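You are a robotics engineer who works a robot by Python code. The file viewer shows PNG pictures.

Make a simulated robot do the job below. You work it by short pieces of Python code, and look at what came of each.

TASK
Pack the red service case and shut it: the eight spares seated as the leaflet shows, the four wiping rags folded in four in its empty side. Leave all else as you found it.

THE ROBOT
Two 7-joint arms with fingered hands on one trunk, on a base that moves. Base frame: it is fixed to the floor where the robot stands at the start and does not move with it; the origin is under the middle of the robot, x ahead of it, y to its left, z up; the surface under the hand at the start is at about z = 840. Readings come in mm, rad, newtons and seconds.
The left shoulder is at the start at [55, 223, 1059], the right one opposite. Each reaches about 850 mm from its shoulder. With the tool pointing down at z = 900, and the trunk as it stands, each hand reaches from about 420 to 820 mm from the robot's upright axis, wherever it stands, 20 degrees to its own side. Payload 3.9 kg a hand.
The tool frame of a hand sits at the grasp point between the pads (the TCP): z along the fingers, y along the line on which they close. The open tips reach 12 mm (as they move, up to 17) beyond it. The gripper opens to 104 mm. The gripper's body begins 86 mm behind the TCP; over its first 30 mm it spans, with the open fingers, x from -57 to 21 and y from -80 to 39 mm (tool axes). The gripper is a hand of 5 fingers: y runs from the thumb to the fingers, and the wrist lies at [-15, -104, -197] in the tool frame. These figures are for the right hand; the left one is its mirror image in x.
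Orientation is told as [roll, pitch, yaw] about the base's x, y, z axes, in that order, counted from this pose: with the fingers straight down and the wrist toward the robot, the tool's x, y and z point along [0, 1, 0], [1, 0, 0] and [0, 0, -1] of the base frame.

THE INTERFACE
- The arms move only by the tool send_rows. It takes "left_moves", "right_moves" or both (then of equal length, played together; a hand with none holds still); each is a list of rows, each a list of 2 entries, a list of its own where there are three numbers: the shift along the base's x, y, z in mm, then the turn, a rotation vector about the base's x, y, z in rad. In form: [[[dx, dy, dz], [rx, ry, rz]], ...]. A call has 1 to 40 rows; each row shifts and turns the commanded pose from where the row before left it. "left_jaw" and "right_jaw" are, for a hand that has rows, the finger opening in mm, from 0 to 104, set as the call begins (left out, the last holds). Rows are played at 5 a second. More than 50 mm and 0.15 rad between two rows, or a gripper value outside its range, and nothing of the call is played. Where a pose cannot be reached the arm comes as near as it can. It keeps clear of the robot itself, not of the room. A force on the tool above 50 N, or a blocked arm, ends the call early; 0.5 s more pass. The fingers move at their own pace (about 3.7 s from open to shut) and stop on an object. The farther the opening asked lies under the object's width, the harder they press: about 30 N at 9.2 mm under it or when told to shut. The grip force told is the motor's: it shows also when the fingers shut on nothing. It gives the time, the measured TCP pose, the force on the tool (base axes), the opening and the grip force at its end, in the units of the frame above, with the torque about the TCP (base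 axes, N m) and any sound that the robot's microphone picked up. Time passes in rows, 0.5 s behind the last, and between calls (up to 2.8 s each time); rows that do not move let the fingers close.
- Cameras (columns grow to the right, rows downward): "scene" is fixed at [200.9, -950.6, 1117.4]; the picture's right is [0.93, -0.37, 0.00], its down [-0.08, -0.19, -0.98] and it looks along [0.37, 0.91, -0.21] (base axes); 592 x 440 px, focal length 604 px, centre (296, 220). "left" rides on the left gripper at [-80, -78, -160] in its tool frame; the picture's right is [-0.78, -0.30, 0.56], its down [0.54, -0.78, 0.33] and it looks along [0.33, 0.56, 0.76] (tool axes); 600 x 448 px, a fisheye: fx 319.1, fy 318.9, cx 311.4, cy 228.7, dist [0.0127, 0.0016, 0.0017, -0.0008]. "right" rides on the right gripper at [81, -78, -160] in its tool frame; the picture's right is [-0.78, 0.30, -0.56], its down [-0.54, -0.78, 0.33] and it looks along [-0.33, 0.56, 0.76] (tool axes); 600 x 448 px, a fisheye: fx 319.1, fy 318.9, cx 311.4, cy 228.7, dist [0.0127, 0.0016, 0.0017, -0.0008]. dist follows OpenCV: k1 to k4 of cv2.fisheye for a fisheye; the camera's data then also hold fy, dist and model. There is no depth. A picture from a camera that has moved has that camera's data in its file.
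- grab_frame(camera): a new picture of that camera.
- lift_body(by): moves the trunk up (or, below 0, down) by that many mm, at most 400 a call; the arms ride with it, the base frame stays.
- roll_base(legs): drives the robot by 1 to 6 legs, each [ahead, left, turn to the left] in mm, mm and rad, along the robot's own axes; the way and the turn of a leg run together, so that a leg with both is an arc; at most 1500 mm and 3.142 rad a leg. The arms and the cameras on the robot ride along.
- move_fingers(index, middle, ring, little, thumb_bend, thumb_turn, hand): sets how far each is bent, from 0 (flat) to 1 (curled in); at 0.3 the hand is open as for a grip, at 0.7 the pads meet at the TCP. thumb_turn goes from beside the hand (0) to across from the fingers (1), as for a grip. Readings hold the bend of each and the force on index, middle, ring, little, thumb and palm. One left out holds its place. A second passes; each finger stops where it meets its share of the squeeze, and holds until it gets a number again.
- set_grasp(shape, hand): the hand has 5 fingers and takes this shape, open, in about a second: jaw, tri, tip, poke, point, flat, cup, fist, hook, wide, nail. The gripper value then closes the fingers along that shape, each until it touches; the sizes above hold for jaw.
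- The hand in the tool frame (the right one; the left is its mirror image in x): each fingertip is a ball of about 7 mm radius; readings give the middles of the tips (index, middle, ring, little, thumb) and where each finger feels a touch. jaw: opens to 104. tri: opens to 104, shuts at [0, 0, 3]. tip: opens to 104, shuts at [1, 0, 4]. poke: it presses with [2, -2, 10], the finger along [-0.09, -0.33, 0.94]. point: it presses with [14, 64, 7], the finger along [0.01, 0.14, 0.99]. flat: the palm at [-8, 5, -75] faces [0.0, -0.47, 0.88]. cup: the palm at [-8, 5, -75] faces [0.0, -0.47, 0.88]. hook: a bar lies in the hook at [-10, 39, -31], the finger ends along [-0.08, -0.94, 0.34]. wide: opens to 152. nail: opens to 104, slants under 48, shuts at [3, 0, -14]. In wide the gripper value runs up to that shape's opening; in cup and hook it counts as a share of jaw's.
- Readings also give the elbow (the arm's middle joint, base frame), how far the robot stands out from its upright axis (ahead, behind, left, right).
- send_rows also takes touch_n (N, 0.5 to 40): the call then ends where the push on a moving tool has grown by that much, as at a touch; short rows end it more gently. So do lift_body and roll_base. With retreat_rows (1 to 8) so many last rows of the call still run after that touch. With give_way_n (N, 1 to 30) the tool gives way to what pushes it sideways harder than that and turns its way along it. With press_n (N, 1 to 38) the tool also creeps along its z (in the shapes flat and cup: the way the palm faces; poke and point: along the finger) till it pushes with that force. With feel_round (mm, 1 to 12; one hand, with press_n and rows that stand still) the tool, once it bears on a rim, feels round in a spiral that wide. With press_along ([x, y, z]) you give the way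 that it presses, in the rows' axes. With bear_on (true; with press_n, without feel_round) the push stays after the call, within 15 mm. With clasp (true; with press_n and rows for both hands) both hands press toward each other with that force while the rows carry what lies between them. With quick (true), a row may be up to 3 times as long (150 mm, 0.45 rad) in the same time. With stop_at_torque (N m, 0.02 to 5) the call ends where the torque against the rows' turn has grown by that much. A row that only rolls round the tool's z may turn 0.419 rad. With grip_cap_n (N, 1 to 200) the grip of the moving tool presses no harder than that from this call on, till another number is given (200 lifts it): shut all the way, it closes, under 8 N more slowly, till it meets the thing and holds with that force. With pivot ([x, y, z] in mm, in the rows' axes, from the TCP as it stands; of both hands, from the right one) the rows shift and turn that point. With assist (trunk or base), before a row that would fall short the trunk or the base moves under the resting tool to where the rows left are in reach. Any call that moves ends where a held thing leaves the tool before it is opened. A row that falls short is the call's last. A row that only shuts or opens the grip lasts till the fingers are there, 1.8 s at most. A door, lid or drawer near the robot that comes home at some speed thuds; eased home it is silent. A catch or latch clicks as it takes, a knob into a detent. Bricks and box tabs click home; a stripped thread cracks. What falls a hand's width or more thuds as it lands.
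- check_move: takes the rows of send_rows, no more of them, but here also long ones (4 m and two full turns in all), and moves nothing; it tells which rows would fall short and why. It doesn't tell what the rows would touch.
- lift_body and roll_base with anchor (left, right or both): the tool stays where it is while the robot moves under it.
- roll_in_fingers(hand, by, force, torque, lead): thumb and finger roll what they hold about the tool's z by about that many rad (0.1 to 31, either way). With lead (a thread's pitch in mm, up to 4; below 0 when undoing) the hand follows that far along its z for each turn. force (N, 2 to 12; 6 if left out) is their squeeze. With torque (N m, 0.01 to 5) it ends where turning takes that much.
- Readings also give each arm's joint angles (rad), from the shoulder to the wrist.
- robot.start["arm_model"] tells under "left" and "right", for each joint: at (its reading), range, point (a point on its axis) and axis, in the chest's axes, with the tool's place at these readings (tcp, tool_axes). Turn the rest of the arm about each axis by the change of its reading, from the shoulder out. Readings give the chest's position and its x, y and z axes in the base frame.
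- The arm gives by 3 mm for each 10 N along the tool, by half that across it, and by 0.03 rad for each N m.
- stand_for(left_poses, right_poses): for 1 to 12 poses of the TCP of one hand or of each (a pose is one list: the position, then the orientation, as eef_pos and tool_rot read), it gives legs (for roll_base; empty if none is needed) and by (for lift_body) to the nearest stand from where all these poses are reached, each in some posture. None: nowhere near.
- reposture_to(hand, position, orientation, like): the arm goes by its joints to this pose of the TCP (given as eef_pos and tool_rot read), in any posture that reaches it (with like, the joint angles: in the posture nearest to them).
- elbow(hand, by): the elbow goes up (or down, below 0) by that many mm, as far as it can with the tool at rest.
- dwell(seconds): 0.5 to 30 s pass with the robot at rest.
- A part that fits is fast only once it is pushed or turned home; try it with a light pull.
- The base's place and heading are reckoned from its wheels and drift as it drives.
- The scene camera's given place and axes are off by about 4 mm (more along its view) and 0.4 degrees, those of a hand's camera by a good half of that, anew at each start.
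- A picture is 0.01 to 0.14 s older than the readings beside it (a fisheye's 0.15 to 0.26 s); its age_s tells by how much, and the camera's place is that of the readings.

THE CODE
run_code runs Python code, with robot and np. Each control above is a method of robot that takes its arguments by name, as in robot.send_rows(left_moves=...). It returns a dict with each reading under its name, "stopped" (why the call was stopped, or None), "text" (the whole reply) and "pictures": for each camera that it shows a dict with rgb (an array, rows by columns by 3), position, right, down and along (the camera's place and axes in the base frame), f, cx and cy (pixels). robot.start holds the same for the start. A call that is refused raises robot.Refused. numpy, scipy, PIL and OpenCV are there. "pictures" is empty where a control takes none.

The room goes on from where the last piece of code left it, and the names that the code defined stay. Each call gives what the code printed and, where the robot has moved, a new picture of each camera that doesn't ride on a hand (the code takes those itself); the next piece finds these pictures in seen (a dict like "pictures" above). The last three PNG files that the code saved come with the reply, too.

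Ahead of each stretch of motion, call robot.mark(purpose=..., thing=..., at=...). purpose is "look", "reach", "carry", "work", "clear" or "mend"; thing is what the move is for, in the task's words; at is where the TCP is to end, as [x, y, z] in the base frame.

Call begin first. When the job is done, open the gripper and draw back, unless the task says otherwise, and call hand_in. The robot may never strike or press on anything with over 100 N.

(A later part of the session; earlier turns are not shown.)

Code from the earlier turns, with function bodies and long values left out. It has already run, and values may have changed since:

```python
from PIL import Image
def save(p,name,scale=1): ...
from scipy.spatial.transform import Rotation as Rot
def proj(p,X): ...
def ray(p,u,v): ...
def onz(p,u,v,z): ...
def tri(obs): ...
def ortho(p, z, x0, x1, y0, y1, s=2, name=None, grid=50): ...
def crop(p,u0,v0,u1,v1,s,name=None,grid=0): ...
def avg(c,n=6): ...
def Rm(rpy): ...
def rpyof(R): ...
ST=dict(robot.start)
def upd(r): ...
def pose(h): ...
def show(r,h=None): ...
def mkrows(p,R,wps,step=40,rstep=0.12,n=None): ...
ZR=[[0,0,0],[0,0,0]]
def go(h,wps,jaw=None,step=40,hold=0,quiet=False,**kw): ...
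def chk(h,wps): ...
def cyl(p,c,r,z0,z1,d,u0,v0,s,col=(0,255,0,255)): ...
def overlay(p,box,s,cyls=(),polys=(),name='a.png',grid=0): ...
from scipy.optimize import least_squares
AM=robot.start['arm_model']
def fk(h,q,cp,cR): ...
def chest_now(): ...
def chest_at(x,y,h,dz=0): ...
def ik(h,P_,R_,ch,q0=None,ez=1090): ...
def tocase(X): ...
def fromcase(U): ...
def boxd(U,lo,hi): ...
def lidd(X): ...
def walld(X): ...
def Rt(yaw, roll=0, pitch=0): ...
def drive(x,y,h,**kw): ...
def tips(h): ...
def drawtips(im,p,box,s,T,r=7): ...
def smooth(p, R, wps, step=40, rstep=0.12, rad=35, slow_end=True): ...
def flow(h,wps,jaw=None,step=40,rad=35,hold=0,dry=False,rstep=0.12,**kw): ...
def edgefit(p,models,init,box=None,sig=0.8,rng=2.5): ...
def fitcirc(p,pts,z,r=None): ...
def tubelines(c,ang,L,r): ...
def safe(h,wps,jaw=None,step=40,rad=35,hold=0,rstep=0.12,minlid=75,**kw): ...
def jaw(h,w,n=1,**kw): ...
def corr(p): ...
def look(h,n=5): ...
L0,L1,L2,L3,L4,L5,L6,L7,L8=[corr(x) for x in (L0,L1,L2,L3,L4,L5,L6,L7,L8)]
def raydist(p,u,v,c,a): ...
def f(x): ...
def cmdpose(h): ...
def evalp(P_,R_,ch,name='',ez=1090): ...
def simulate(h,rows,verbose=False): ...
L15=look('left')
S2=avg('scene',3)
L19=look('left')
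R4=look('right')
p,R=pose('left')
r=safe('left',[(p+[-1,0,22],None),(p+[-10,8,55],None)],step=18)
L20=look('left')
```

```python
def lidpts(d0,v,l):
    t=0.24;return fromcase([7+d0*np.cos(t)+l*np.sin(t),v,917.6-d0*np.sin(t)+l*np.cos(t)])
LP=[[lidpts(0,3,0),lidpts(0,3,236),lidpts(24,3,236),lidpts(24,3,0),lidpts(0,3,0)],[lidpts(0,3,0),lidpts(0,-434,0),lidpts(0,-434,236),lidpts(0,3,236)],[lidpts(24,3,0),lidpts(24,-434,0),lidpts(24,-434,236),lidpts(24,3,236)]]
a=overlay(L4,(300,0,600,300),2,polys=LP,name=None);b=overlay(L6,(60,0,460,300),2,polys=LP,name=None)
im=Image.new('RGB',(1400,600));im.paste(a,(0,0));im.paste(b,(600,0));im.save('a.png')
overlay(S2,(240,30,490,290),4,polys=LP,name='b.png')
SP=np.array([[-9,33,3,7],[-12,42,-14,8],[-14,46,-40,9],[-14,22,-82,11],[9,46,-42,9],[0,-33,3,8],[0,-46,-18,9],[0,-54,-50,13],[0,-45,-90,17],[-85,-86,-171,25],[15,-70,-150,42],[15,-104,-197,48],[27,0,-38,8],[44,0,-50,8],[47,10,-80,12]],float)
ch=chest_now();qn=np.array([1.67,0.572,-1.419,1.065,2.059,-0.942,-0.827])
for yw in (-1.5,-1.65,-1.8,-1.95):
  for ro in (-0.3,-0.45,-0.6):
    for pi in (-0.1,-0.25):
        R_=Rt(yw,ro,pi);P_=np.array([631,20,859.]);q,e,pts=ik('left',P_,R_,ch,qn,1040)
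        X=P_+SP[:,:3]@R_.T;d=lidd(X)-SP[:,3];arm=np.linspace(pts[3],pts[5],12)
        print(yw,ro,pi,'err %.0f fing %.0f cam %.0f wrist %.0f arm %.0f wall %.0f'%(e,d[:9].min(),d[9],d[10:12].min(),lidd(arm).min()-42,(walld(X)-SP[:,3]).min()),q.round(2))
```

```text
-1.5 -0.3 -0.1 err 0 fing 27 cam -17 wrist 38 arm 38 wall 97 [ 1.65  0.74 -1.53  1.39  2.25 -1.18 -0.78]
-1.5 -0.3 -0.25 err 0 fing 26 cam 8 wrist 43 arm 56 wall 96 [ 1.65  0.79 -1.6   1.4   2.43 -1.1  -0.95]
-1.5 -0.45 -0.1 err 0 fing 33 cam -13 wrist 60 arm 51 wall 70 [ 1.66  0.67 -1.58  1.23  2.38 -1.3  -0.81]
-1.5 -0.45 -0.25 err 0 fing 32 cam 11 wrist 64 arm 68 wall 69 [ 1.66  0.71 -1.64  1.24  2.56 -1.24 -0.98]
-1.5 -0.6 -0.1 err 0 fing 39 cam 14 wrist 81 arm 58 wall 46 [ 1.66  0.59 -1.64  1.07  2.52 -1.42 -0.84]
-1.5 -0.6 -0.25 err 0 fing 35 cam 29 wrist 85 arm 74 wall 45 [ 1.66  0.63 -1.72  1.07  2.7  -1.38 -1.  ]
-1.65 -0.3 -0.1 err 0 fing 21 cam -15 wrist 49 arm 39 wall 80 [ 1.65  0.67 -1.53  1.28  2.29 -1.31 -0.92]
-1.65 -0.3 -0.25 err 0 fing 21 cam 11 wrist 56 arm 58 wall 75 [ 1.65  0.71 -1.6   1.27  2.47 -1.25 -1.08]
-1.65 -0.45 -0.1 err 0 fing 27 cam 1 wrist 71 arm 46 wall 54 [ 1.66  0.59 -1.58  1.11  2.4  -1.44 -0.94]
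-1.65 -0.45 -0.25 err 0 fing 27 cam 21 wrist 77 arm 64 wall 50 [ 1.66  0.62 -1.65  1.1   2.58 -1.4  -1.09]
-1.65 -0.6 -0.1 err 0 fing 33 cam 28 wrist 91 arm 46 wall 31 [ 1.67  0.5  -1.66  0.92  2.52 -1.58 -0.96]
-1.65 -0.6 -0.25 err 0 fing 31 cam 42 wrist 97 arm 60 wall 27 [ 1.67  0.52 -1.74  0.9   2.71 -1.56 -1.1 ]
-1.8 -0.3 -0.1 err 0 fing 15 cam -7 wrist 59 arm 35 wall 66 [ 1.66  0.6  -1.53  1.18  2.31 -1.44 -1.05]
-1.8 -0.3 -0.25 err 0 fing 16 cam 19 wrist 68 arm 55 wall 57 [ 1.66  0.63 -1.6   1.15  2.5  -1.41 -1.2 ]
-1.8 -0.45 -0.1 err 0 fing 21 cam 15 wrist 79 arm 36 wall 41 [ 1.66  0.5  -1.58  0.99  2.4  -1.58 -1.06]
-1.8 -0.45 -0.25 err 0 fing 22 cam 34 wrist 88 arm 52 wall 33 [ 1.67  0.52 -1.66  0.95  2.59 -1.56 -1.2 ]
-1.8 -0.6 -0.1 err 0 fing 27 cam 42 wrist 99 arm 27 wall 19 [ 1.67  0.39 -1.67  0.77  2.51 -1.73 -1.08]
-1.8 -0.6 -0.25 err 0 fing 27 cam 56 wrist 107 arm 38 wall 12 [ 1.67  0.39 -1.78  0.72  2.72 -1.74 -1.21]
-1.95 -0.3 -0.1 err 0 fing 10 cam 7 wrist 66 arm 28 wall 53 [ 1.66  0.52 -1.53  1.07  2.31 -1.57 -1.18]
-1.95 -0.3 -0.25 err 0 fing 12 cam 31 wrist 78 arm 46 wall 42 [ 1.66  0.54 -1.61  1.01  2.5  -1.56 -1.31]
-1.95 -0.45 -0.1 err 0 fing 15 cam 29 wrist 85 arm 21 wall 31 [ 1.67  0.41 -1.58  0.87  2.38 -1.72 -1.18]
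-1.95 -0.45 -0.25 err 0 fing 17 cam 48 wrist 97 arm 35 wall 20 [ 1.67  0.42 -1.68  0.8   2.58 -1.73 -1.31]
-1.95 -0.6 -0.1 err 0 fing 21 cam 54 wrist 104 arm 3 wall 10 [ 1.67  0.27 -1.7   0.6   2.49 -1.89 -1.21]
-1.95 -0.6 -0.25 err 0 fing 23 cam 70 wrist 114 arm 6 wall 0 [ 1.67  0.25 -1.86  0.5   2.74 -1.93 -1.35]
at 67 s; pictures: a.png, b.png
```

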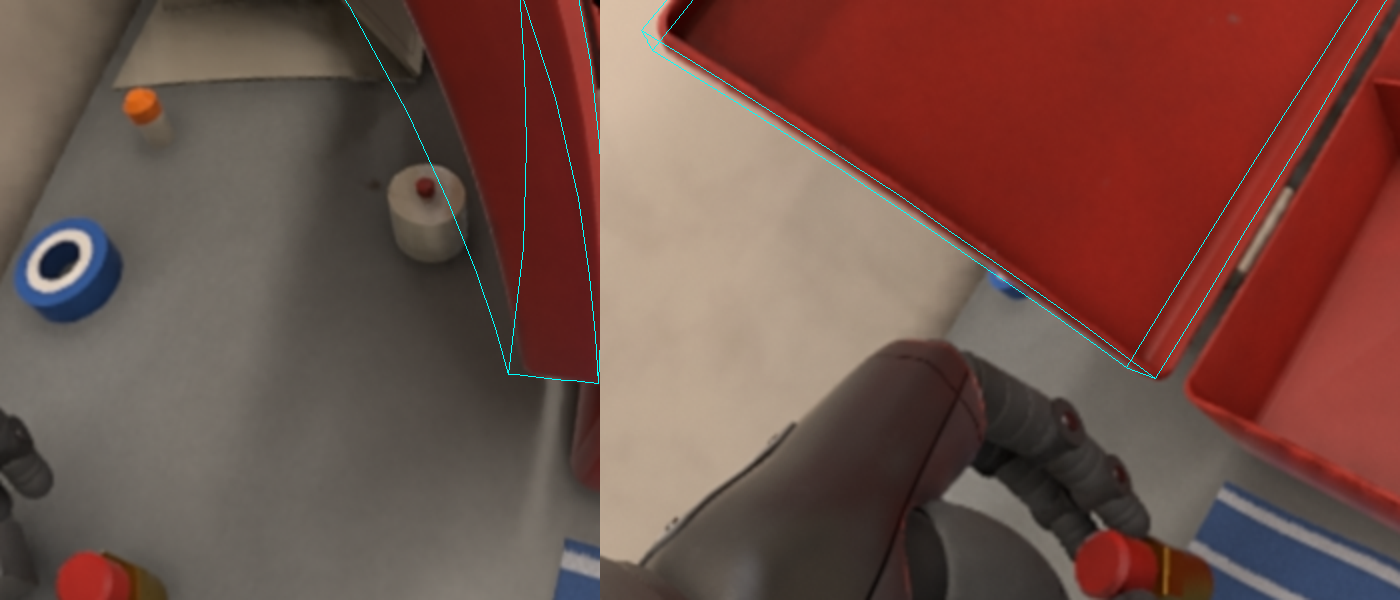

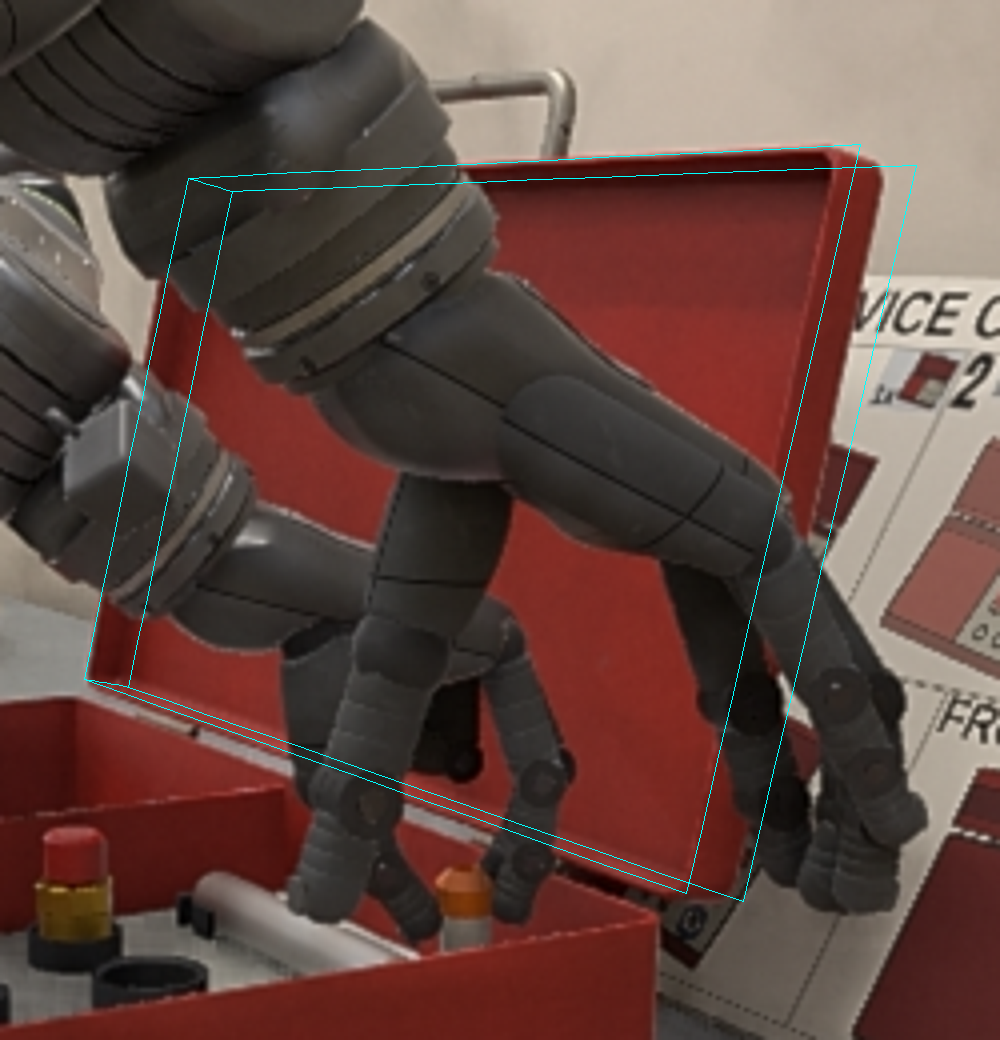

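```python
def simulate(h,rows,verbose=False):
    p,R=pose(h);q=np.array(ST[h+'_joint angles']);ch=chest_now();lo,hi=np.array(AM[h]['range']).T;out=[];m=np.array([1 if h=='left' else -1,1,1])
    for d,rv in rows:
        p=p+d;R=Rot.from_rotvec(rv).as_matrix()@R;q0=q.copy()
        def f(q):
            a,B,_=fk(h,q,*ch);return np.r_[a-p,200*Rot.from_matrix(B@R.T).as_rotvec(),1.0*(q-q0)]
        q=least_squares(f,np.clip(q0,lo+.03,hi-.03),bounds=(lo+.02,hi-.02)).x
        pts=fk(h,q,*ch)[2];arm=np.r_[np.linspace(pts[1],pts[3],8),np.linspace(pts[3],pts[5],10)]
        X=p+(SP[:,:3]*m)@R.T;dl=lidd(X)-SP[:,3]
        out.append((min(lidd(arm).min()-42,lidd(pts[3])-58),dl[9],np.delete(dl,9).min(),min(walld(arm).min()-45,(walld(X)-SP[:,3]).min())))
        if verbose: print(p.round(),np.round(out[-1]),pts[3].round(),q.round(2))
    print('sim gaps: arm-lid %.0f cam-lid %.0f hand-lid %.0f wall %.0f; end elbow'%tuple(np.min(out,0)),pts[3].round(),q.round(2))
Rw=Rt(-1.88,-0.42,-0.11)
wp=[([495,-80,980],Rt(-0.3,0,-0.1)),([487,80,1000],Rt(-0.45)),([492,165,1000],Rt(-0.55)),([570,235,985],Rt(-0.75)),([680,200,950],Rt(-1.45,-0.2,-0.1)),([665,90,915],Rw),([640,24,892],Rw)]
p,R=pose('left');rows=smooth(p,R,wp,38,0.12,35);simulate('left',rows,True);print(robot.check_move(left_moves=rows)['text'][:400])
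```

```text
[ 525. -249.  950.] [ 55. 226.  46. 309.] [ 492.   74. 1112.] [ 1.89 -0.13 -1.5   1.71  0.89 -1.77  1.72]
[ 519. -213.  957.] [ 42. 228.  49. 296.] [ 502.  108. 1114.] [ 1.89 -0.02 -1.47  1.85  0.93 -1.79  1.71]
[ 512. -177.  963.] [ 41. 230.  52. 286.] [ 508.  143. 1116.] [ 1.89  0.09 -1.43  1.98  0.98 -1.81  1.7 ]
[ 506. -142.  969.] [ 54. 232.  54. 279.] [ 510.  178. 1116.] [ 1.89  0.19 -1.39  2.09  1.03 -1.81  1.68]
[ 500. -106.  975.] [ 80. 234.  57. 277.] [ 508.  216. 1116.] [ 1.89  0.31 -1.35  2.19  1.09 -1.81  1.64]
[495. -70. 981.] [109. 234.  57. 278.] [ 502.  255. 1114.] [ 1.89  0.43 -1.29  2.28  1.16 -1.8   1.58]
[493. -33. 986.] [131. 231.  56. 285.] [ 490.  297. 1109.] [ 1.88  0.56 -1.24  2.35  1.23 -1.77  1.5 ]
[491.   3. 990.] [152. 228.  54. 299.] [ 471.  340. 1103.] [ 1.87  0.71 -1.18  2.4   1.31 -1.73  1.39]
[489.  40. 995.] [169. 225.  52. 310.] [ 445.  381. 1097.] [ 1.85  0.85 -1.12  2.42  1.39 -1.69  1.26]
[488.  76. 999.] [177. 221.  49. 306.] [ 412.  418. 1089.] [ 1.83  1.   -1.06  2.43  1.48 -1.64  1.11]
[ 489.  113. 1000.] [181. 216.  44. 301.] [ 371.  453. 1080.] [ 1.8   1.17 -1.02  2.43  1.55 -1.56  0.93]
[ 493.  149. 1000.] [188. 211.  44. 294.] [ 326.  478. 1074.] [ 1.77  1.33 -1.    2.41  1.61 -1.48  0.72]
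[509. 179. 997.] [188. 200.  45. 275.] [ 296.  491. 1070.] [ 1.73  1.43 -1.01  2.33  1.66 -1.4   0.5 ]
[535. 204. 992.] [184. 184.  47. 244.] [ 286.  494. 1067.] [ 1.68  1.46 -1.03  2.21  1.7  -1.34  0.28]
[557. 221. 987.] [184. 176.  58. 219.] [ 287.  494. 1065.] [ 1.66  1.46 -1.05  2.1   1.74 -1.32  0.1 ]
[577. 228. 982.] [182. 169.  61. 194.] [ 300.  490. 1062.] [ 1.63  1.42 -1.06  1.98  1.81 -1.31 -0.09]
[599. 226. 976.] [178. 160.  58. 169.] [ 322.  481. 1058.] [ 1.6   1.35 -1.07  1.84  1.88 -1.33 -0.26]
[617. 220. 970.] [174. 153.  56. 148.] [ 345.  469. 1053.] [ 1.59  1.27 -1.07  1.71  1.95 -1.37 -0.41]
[634. 215. 965.] [173. 149.  58. 129.] [ 369.  455. 1048.] [ 1.58  1.18 -1.07  1.57  2.   -1.43 -0.55]
[652. 209. 959.] [173. 148.  64. 108.] [ 394.  436. 1043.] [ 1.58  1.09 -1.07  1.42  2.04 -1.5  -0.69]
[667. 199. 952.] [173. 147.  68.  76.] [ 419.  413. 1040.] [ 1.58  0.98 -1.07  1.26  2.07 -1.59 -0.82]
[675. 185. 946.] [168. 141.  68.  51.] [ 441.  389. 1039.] [ 1.59  0.88 -1.09  1.13  2.08 -1.67 -0.92]
[675. 166. 939.] [150. 126.  63.  32.] [ 460.  362. 1039.] [ 1.61  0.78 -1.11  1.02  2.09 -1.76 -0.98]
[672. 141. 931.] [125. 105.  57.  18.] [ 477.  334. 1037.] [ 1.61  0.68 -1.13  0.94  2.1  -1.83 -1.03]
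[668. 114. 923.] [97. 86. 50.  7.] [ 492.  301. 1036.] [ 1.62  0.57 -1.15  0.84  2.1  -1.9  -1.08]
[662.  85. 913.] [65. 68. 41.  1.] [ 503.  266. 1034.] [ 1.62  0.46 -1.17  0.74  2.1  -1.96 -1.14]
[652.  57. 903.] [49. 44. 31. 13.] [ 503.  263. 1024.] [ 1.59  0.45 -1.17  0.82  2.11 -1.89 -1.08]
[640.  24. 892.] [29. 21. 18. 30.] [ 503.  256. 1014.] [ 1.56  0.43 -1.17  0.9   2.11 -1.82 -1.01]
sim gaps: arm-lid 29 cam-lid 21 hand-lid 18 wall 1; end elbow [ 503.  256. 1014.] [ 1.56  0.43 -1.17  0.9   2.11 -1.82 -1.01]
every row is in reach
left fingertips at the last pose, as now bent (base frame): [[623.0, 7.0, 895.0], [639.0, 1.0, 888.0], [686.0, 21.0, 931.0], [699.0, 19.0, 933.0], [644.0, 45.0, 887.0]]
at 67 s; pictures: scene
```

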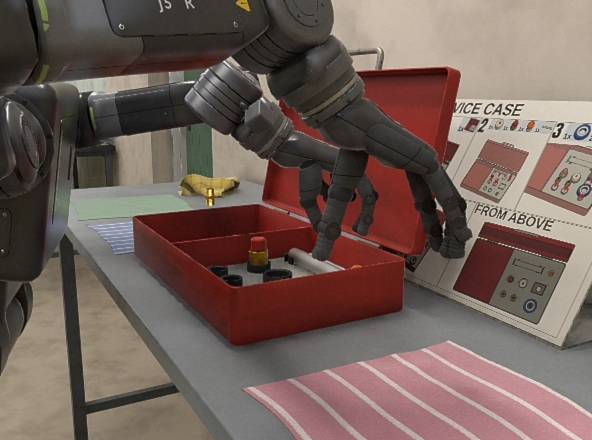

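```python
wp=[([495,-80,980],Rt(-0.3,0,-0.1)),([487,80,1000],Rt(-0.45)),([492,165,1000],Rt(-0.55)),([570,230,985],Rt(-0.75)),([655,190,945],Rt(-1.4,-0.2,-0.1)),([646,90,910],Rt(-1.75,-0.38,-0.11)),([639,23,890],Rw)]
p,R=pose('left');rows=smooth(p,R,wp,38,0.12,35);simulate('left',rows)
```

```text
sim gaps: arm-lid 29 cam-lid 20 hand-lid 17 wall 31; end elbow [ 503.  258. 1015.] [ 1.56  0.43 -1.19  0.91  2.12 -1.8  -1.02]
at 67 s; pictures: none, as the robot has not moved
```

```python
robot.mark(purpose='reach',thing='white round spare',at=[632,20,860])
r=safe('left',wp[:-1],jaw=54,step=38)
L21=look('left');save(L21,'a.png',2)
flow('left',wp[-1:],dry=True,step=15)
```

```text
t 72.4 stopped: None
left pos [644.9  90.5 911. ] rot [-0.386 -0.115 -1.751] F [0.1, -0.4, -0.6] w 50.8 gf 0.2 ff [0.0, 0.0, 0.0, 0.0, 0.0, 0.0]
   q [1.66, 0.667, -1.367, 1.049, 2.292, -1.705, -1.014] elb [481.0, 329.0, 1045.0]
  >> left joints allow a turn about the tool's z of: [0.524, -3.665]
sim gaps: arm-lid 30 cam-lid 20 hand-lid 17 wall 31; end elbow [ 505.  264. 1036.] [ 1.64  0.45 -1.4   0.92  2.28 -1.73 -1.06]
5 every row is in reach
at 72 s; pictures: scene, a.png
```

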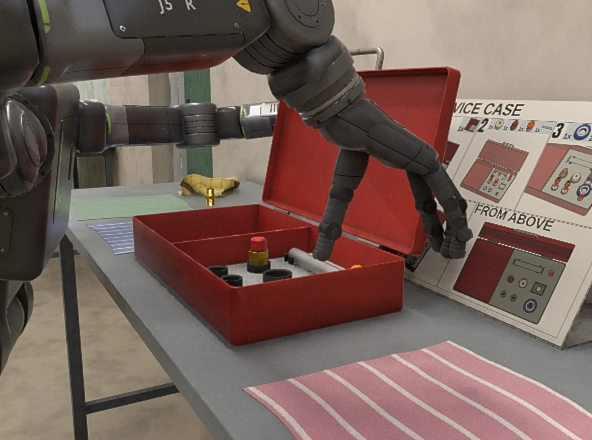

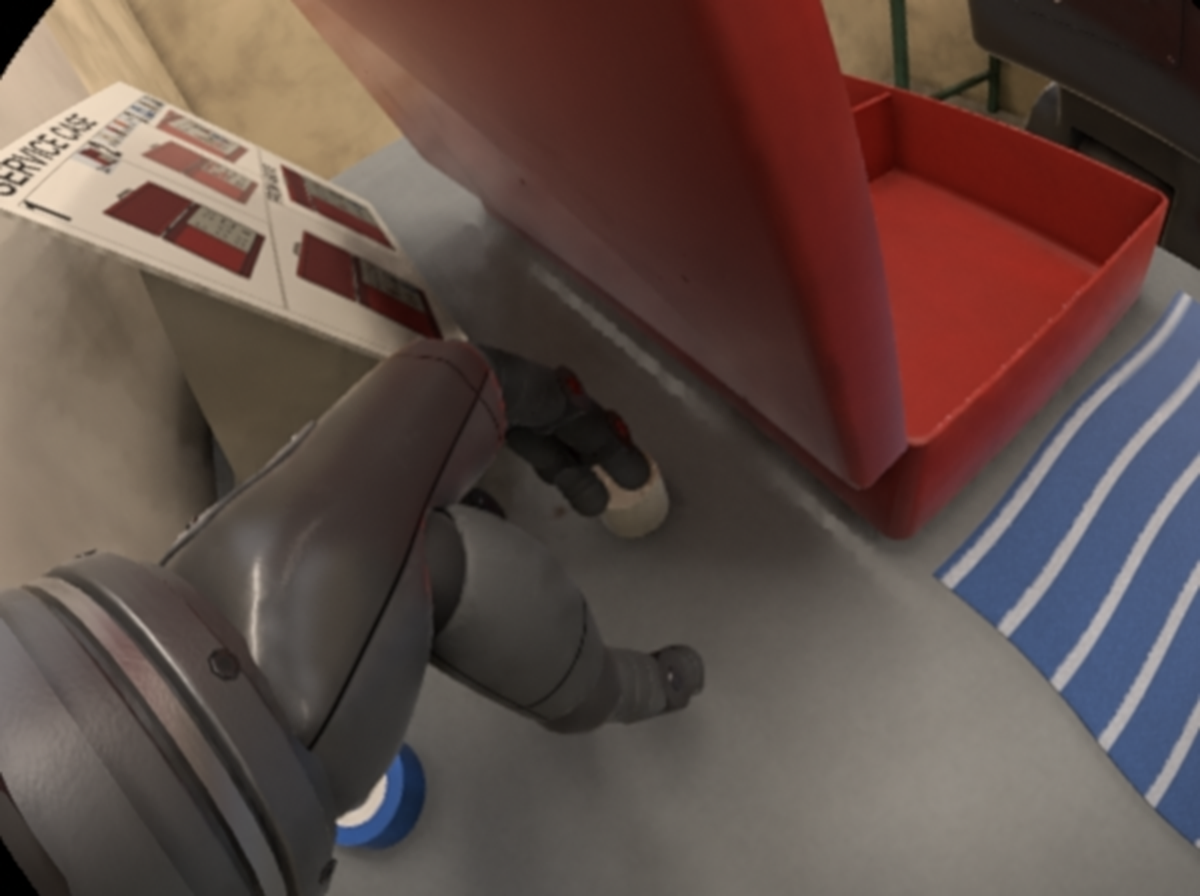

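```python
print(fitcirc(L21,[(302,262),(308,267),(318,268.5),(328,263),(333,254)],840))
r=safe('left',[([638,23,888],Rw)],step=15,touch_n=5)
L22=look('left');save(L22,'a.png',2);crop(L22,280,220,420,360,7,'b.png',10)
```

```text
(array([629. ,  21.1,  15.3]), np.float64(0.3))
t 75.7 stopped: None
left pos [639.1  22.7 887.9] rot [-0.422 -0.112 -1.88 ] F [0.2, -0.2, -0.2] w 50.8 gf 0.0 ff [0.1, 0.0, 0.0, 0.1, 0.1, 0.0]
   q [1.625, 0.459, -1.363, 0.923, 2.255, -1.74, -1.054] elb [504.0, 266.0, 1032.0]
  >> left joints allow a turn about the tool's z of: [0.349, -3.491]
at 76 s; pictures: scene, a.png, b.png
```

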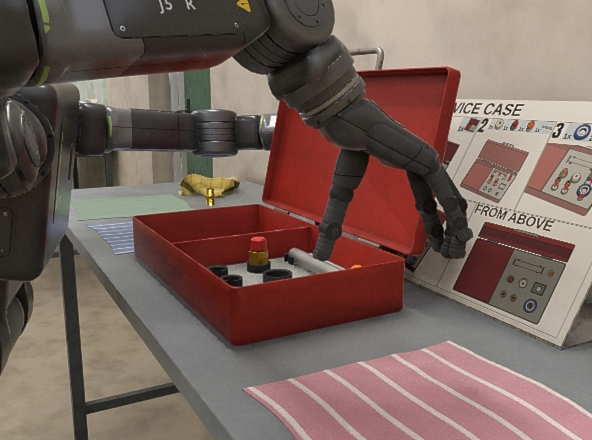

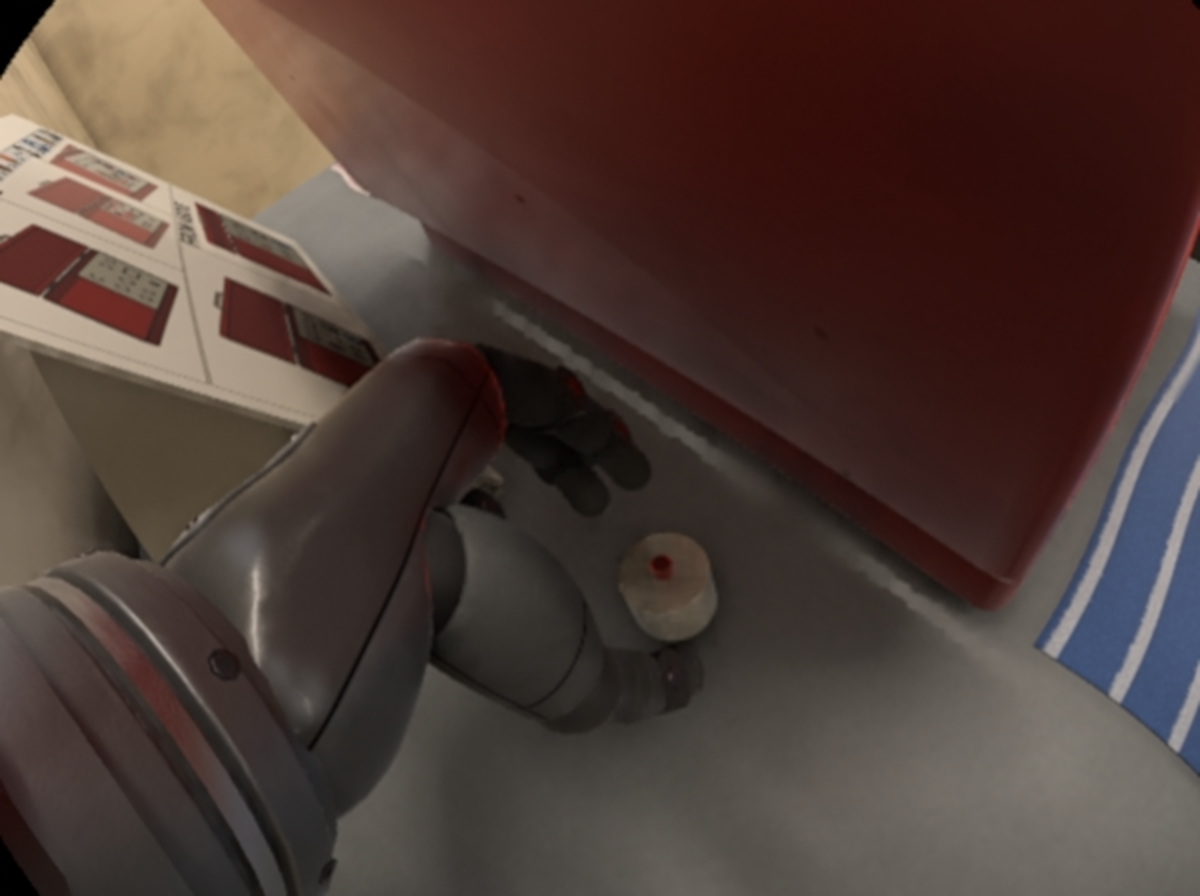

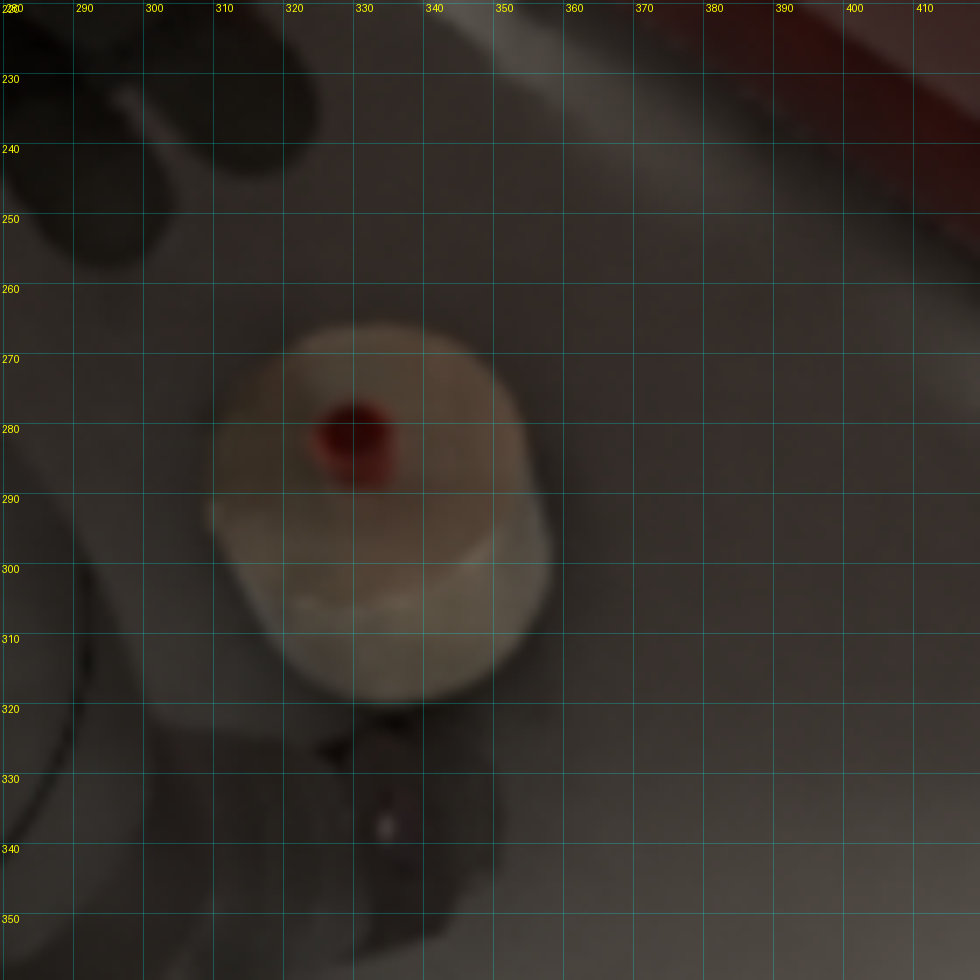

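```python
cb=fitcirc(L22,[(318,311),(326,318),(336,320.3),(346,317.5),(354,310),(358,300)],840);print(cb)
for z in (860,862,864,866): print(z,fitcirc(L22,[(309,290),(312,278),(321,269),(334,265.6),(346,269),(353,277),(354.5,285)],z))
c=np.array([cb[0][0],cb[0][1],856.3]);tg=c-Rw@[0,0,3.5];print(tg)
flow('left',[(tg+[1,0,14],Rw),(tg,None)],dry=True,step=10)
```

```text
(array([628.9,  17.2,  16. ]), np.float64(0.3))
860 (array([627.9,  15.1,  16.2]), np.float64(0.1))
862 (array([628.2,  16.2,  16. ]), np.float64(0.1))
864 (array([628.5,  17.2,  15.9]), np.float64(0.1))
866 (array([628.9,  18.3,  15.7]), np.float64(0.1))
[630.366238    17.09990749 859.47649612]
sim gaps: arm-lid 29 cam-lid 16 hand-lid 14 wall 35; end elbow [ 502.  268. 1017.] [ 1.58  0.47 -1.38  0.97  2.24 -1.68 -1.06]
4 every row is in reach
at 76 s; pictures: scene
```

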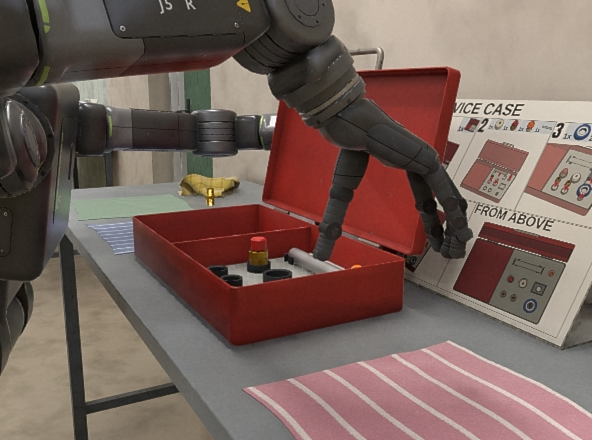

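```python
r=go('left',[(tg+[1,0,14],Rw,10),(tg,None,7)],touch_n=4)
if not r['stopped']:
    jaw('left',15,grip_cap_n=10)
L23=look('left');overlay(L23,(270,220,420,370),6,[(628.8,17.2,16,840,864)],name='a.png',grid=10)
```

```text
t 77.5 stopped: None
left pos [630.9  17.6 859.7] rot [-0.421 -0.112 -1.88 ] F [0.3, -0.6, -0.3] w 50.8 gf 0.1 ff [0.0, 0.1, 0.0, 0.0, 0.1, 0.0]
   q [1.59, 0.476, -1.4, 0.977, 2.26, -1.674, -1.068] elb [502.0, 271.0, 1019.0]
  >> left joints allow a turn about the tool's z of: [0.349, -3.665]
t 78.8 stopped: None
left pos [630.9  17.4 859.7] rot [-0.421 -0.112 -1.88 ] F [0.4, -0.3, -0.6] w 25.2 gf 6.9 ff [4.0, 2.0, 0.0, 0.0, 5.9, 0.0]
   q [1.59, 0.476, -1.4, 0.977, 2.26, -1.674, -1.068] elb [502.0, 271.0, 1019.0]
  >> left joints allow a turn about the tool's z of: [0.349, -3.665]
[[-8.9, 20.4, 4.3], [8.5, 20.2, 2.4], [25.0, -6.4, -61.2], [35.7, -6.6, -67.3], [0.1, -19.7, 2.5]]
at 79 s; pictures: scene, a.png
```

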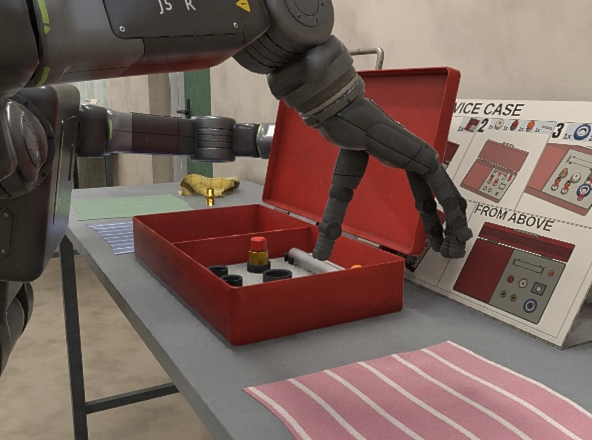

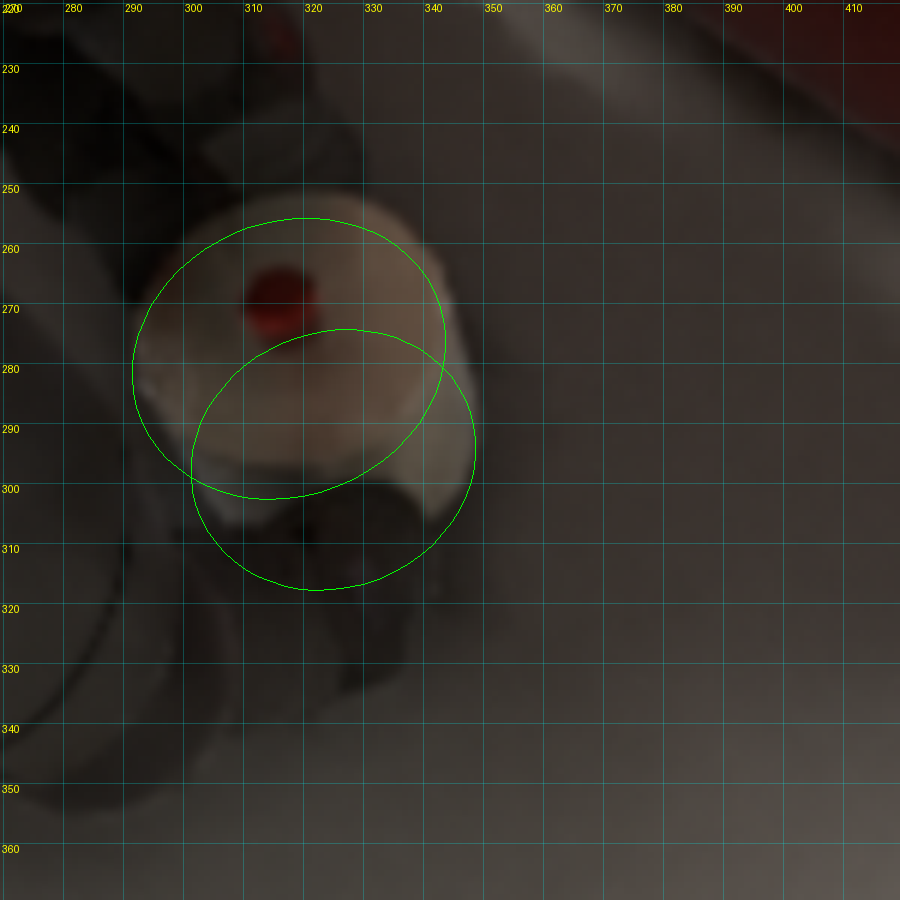

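```python
Rs=Rt(-0.5,-0.42,-0.11)
wp=[([640,24,885],Rw),([647,95,910],Rt(-1.75,-0.40,-0.11)),([650,190,945],Rt(-1.35,-0.3,-0.11)),([560,225,985],Rt(-0.7,-0.3,-0.11)),([490,165,1000],Rt(-0.5,-0.35,-0.11)),([482,70,1000],Rt(-0.45,-0.4,-0.11)),([475,-90,970],Rs),([470,-208,940],Rs),([470,-209,903],Rs)]
flow('left',wp,dry=True,step=36,rad=25)
```

```text
sim gaps: arm-lid 37 cam-lid 22 hand-lid 20 wall 28; end elbow [ 515.  216. 1049.] [ 1.7   0.31 -1.52  2.16  0.8  -1.22  1.74]
27 every row is in reach
at 79 s; pictures: scene
```

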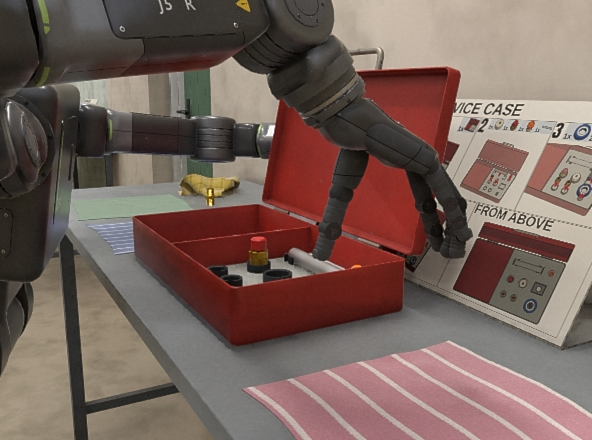

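```python
robot.mark(purpose='carry',thing='white round spare',at=[470,-209,882])
r=safe('left',wp,step=36,rad=25)
L24=look('left');save(L24,'a.png',2);crop(L24,280,230,400,350,8,'b.png',10)
S2=avg('scene',3);crop(S2,220,200,340,300,8,'c.png',10)
```

```text
t 84.9 stopped: None
left pos [ 469.3 -209.5  903.5] rot [-0.417 -0.12  -0.504] F [-0.3, -0.4, -0.1] w 27.5 gf 6.7 ff [4.3, 2.2, 0.0, 0.0, 5.9, 0.0]
   q [1.695, 0.311, -1.517, 2.171, 0.791, -1.229, 1.738] elb [514.0, 217.0, 1049.0]
  >> left joints allow a turn about the tool's z of: [0.873, -1.571]
at 85 s; pictures: scene, a.png, b.png, c.png
```

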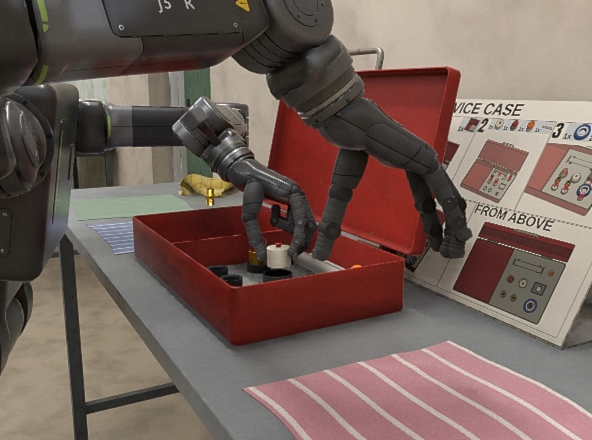

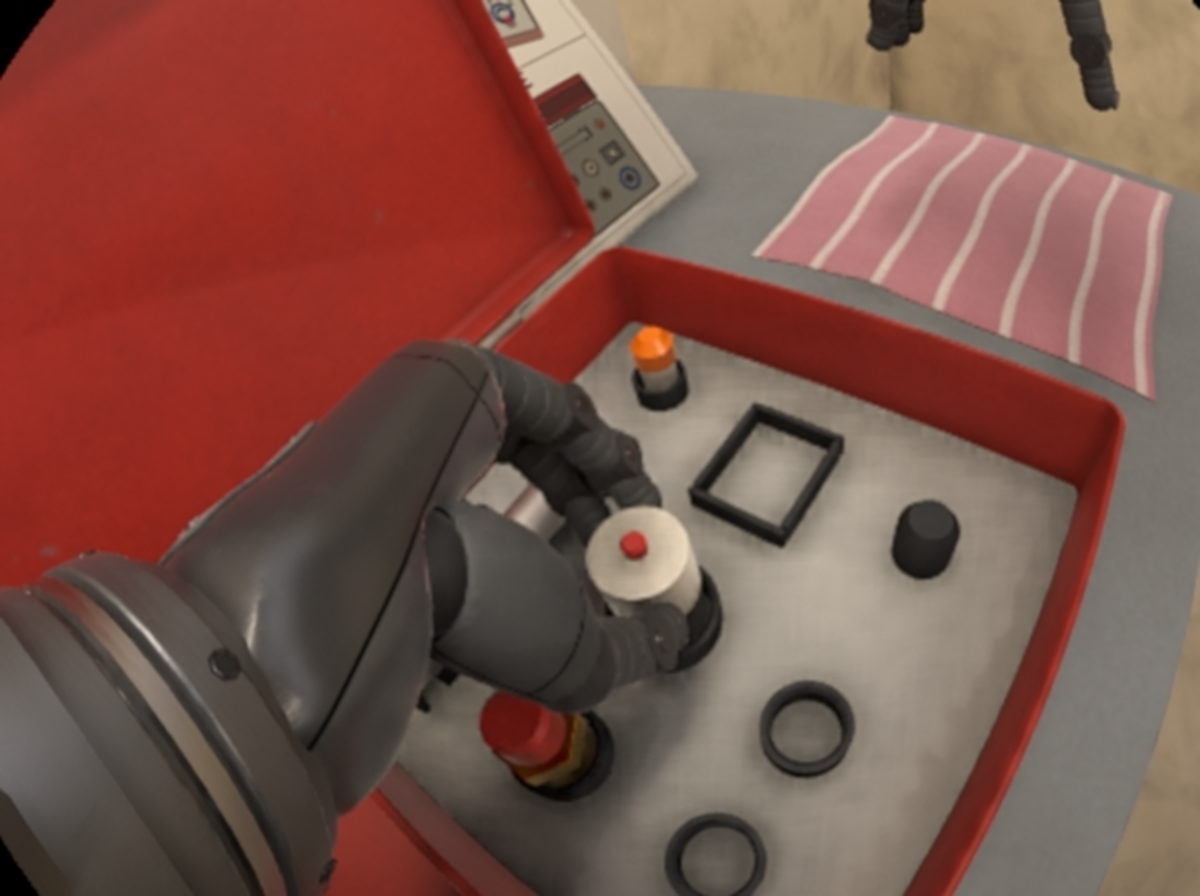

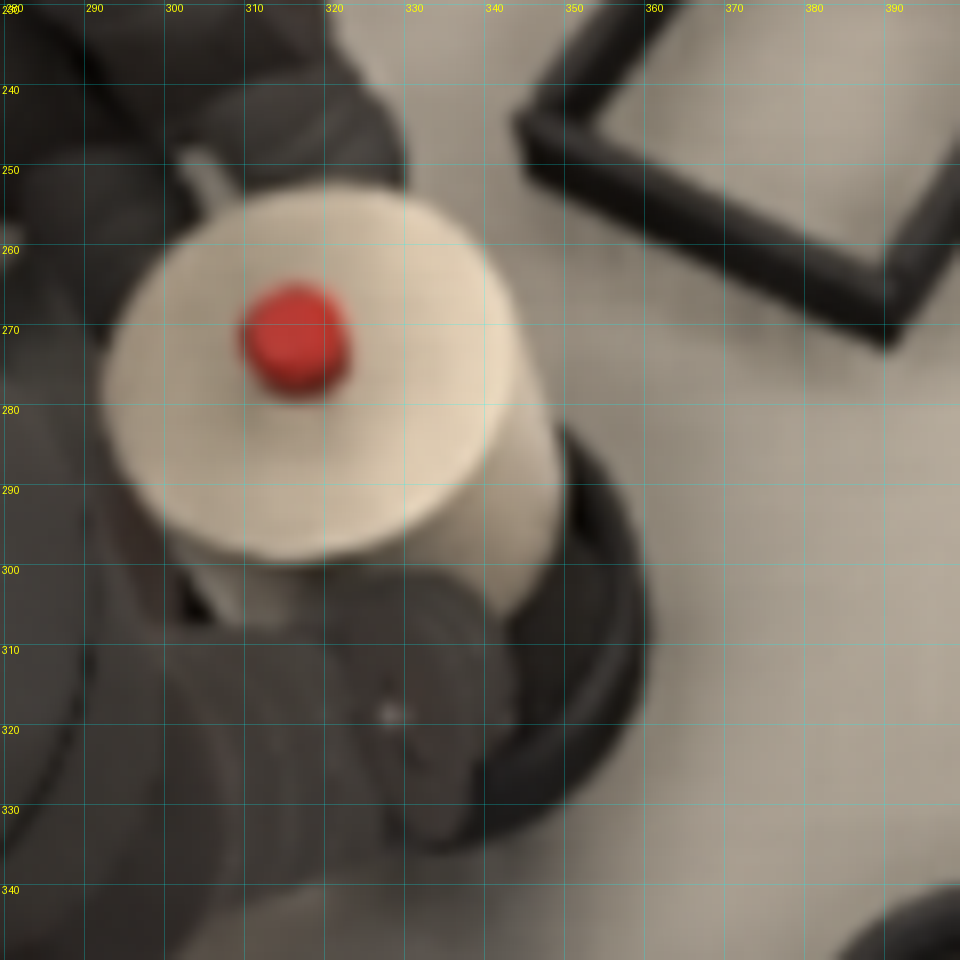

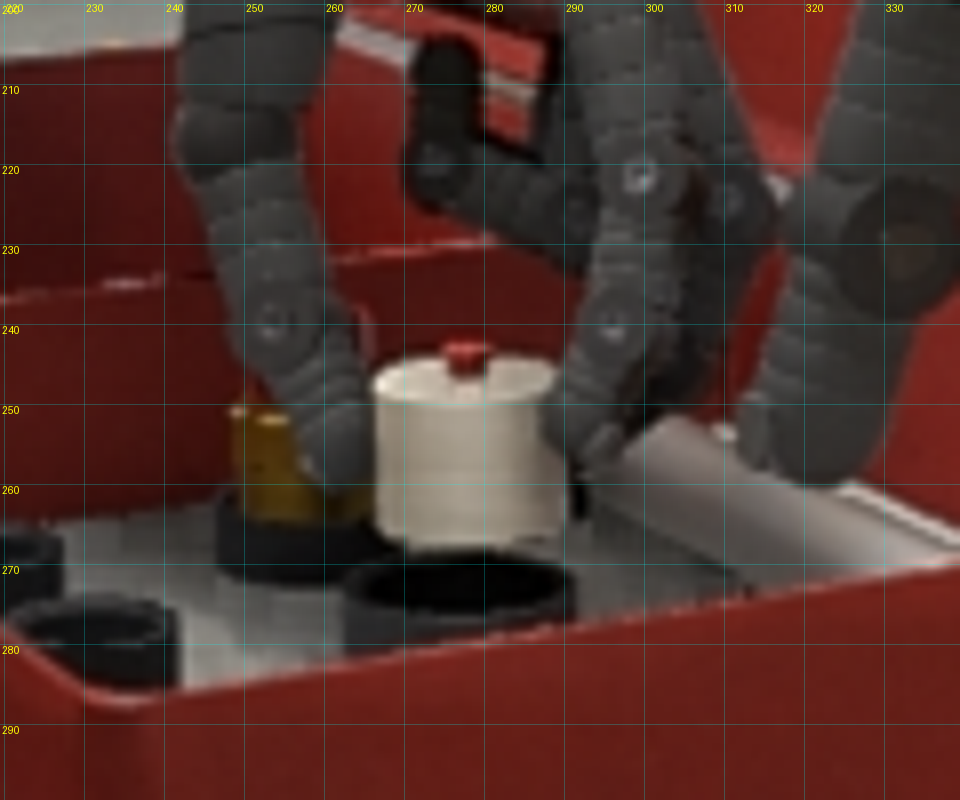

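```python
zb=L24['tcp'][2]-19.7;print(L24['tcp'],zb)
print('top',fitcirc(L24,[(321,252.3),(335,256.5),(343.8,270),(340,286),(328,296.5),(315,299.6),(300,294.5),(292,279),(297,264)],zb+24))
print('bottom',fitcirc(L24,[(349.3,286),(350,293),(347,301),(342.5,306.5),(307,306.5)],zb,16))
print('ring',fitcirc(L24,[(360,301),(360.8,310),(357,321),(349,330.5),(336,336.3)],862,20),fitcirc(L24,[(350,283),(356,290),(358.5,299)],872,20))
overlay(L24,(280,230,400,350),8,[(469.5,-212,20,862,872),(471,-212.5,16,zb,zb+24)],name='b.png')
```

```text
[ 469.3728172  -209.72305807  903.33669233] 883.636692332811
top (array([ 471. , -213.4,   16.3]), np.float64(0.2))
bottom (array([ 470.9, -214. ]), np.float64(0.2))
ring (array([ 467.5, -211.7]), np.float64(0.4)) (array([ 469. , -212.6]), np.float64(0.1))
at 85 s; pictures: b.png
```

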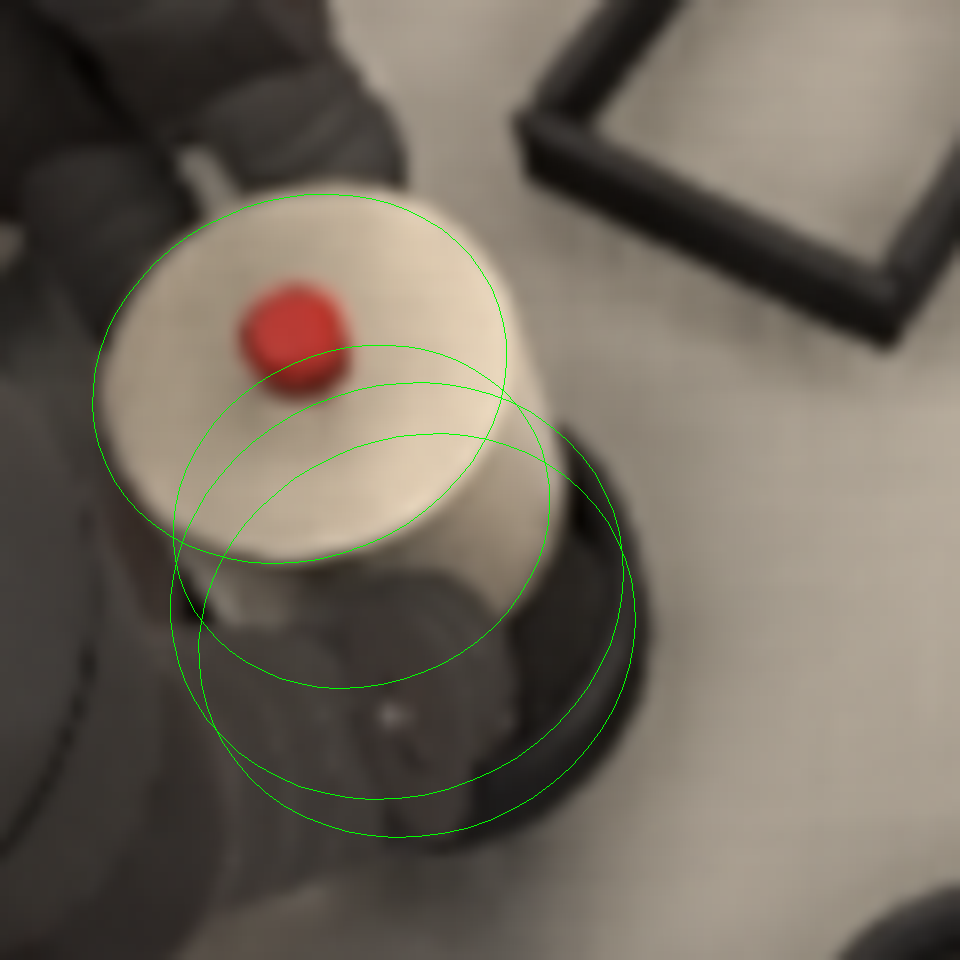

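```python
look('left',1);p,R=pose('left')
r=go('left',[(p+[-2.2,1.4,-7],None,10),(p+[-2.2,1.4,-24],None,3)],touch_n=3.5)
L25=look('left');crop(L25,260,230,400,370,6,'b.png',10)
S2=avg('scene',3);crop(S2,220,200,340,300,7,'c.png',10)
```

```text
t 87.0 stopped: stopped in row 7 (left hand): the force on the tool changed by as much as was asked; the commanded pose now lies on the row's line, as far along as the tool got
left pos [ 468.4 -207.5  886.3] rot [-0.417 -0.119 -0.504] F [-0.7, -0.8, 1.0] w 26.5 gf 9.0 ff [4.3, 2.6, 0.0, 0.0, 8.3, 0.0]
   q [1.665, 0.318, -1.553, 2.176, 0.738, -1.211, 1.756] elb [513.0, 219.0, 1039.0]
  >> left joints allow a turn about the tool's z of: [0.873, -1.571]
  >> stopped in row 7 (left hand): the force on the tool changed by as much as was asked; the commanded pose now lies on the row's line, as far along as the tool got
at 87 s; pictures: scene, b.png, c.png
```

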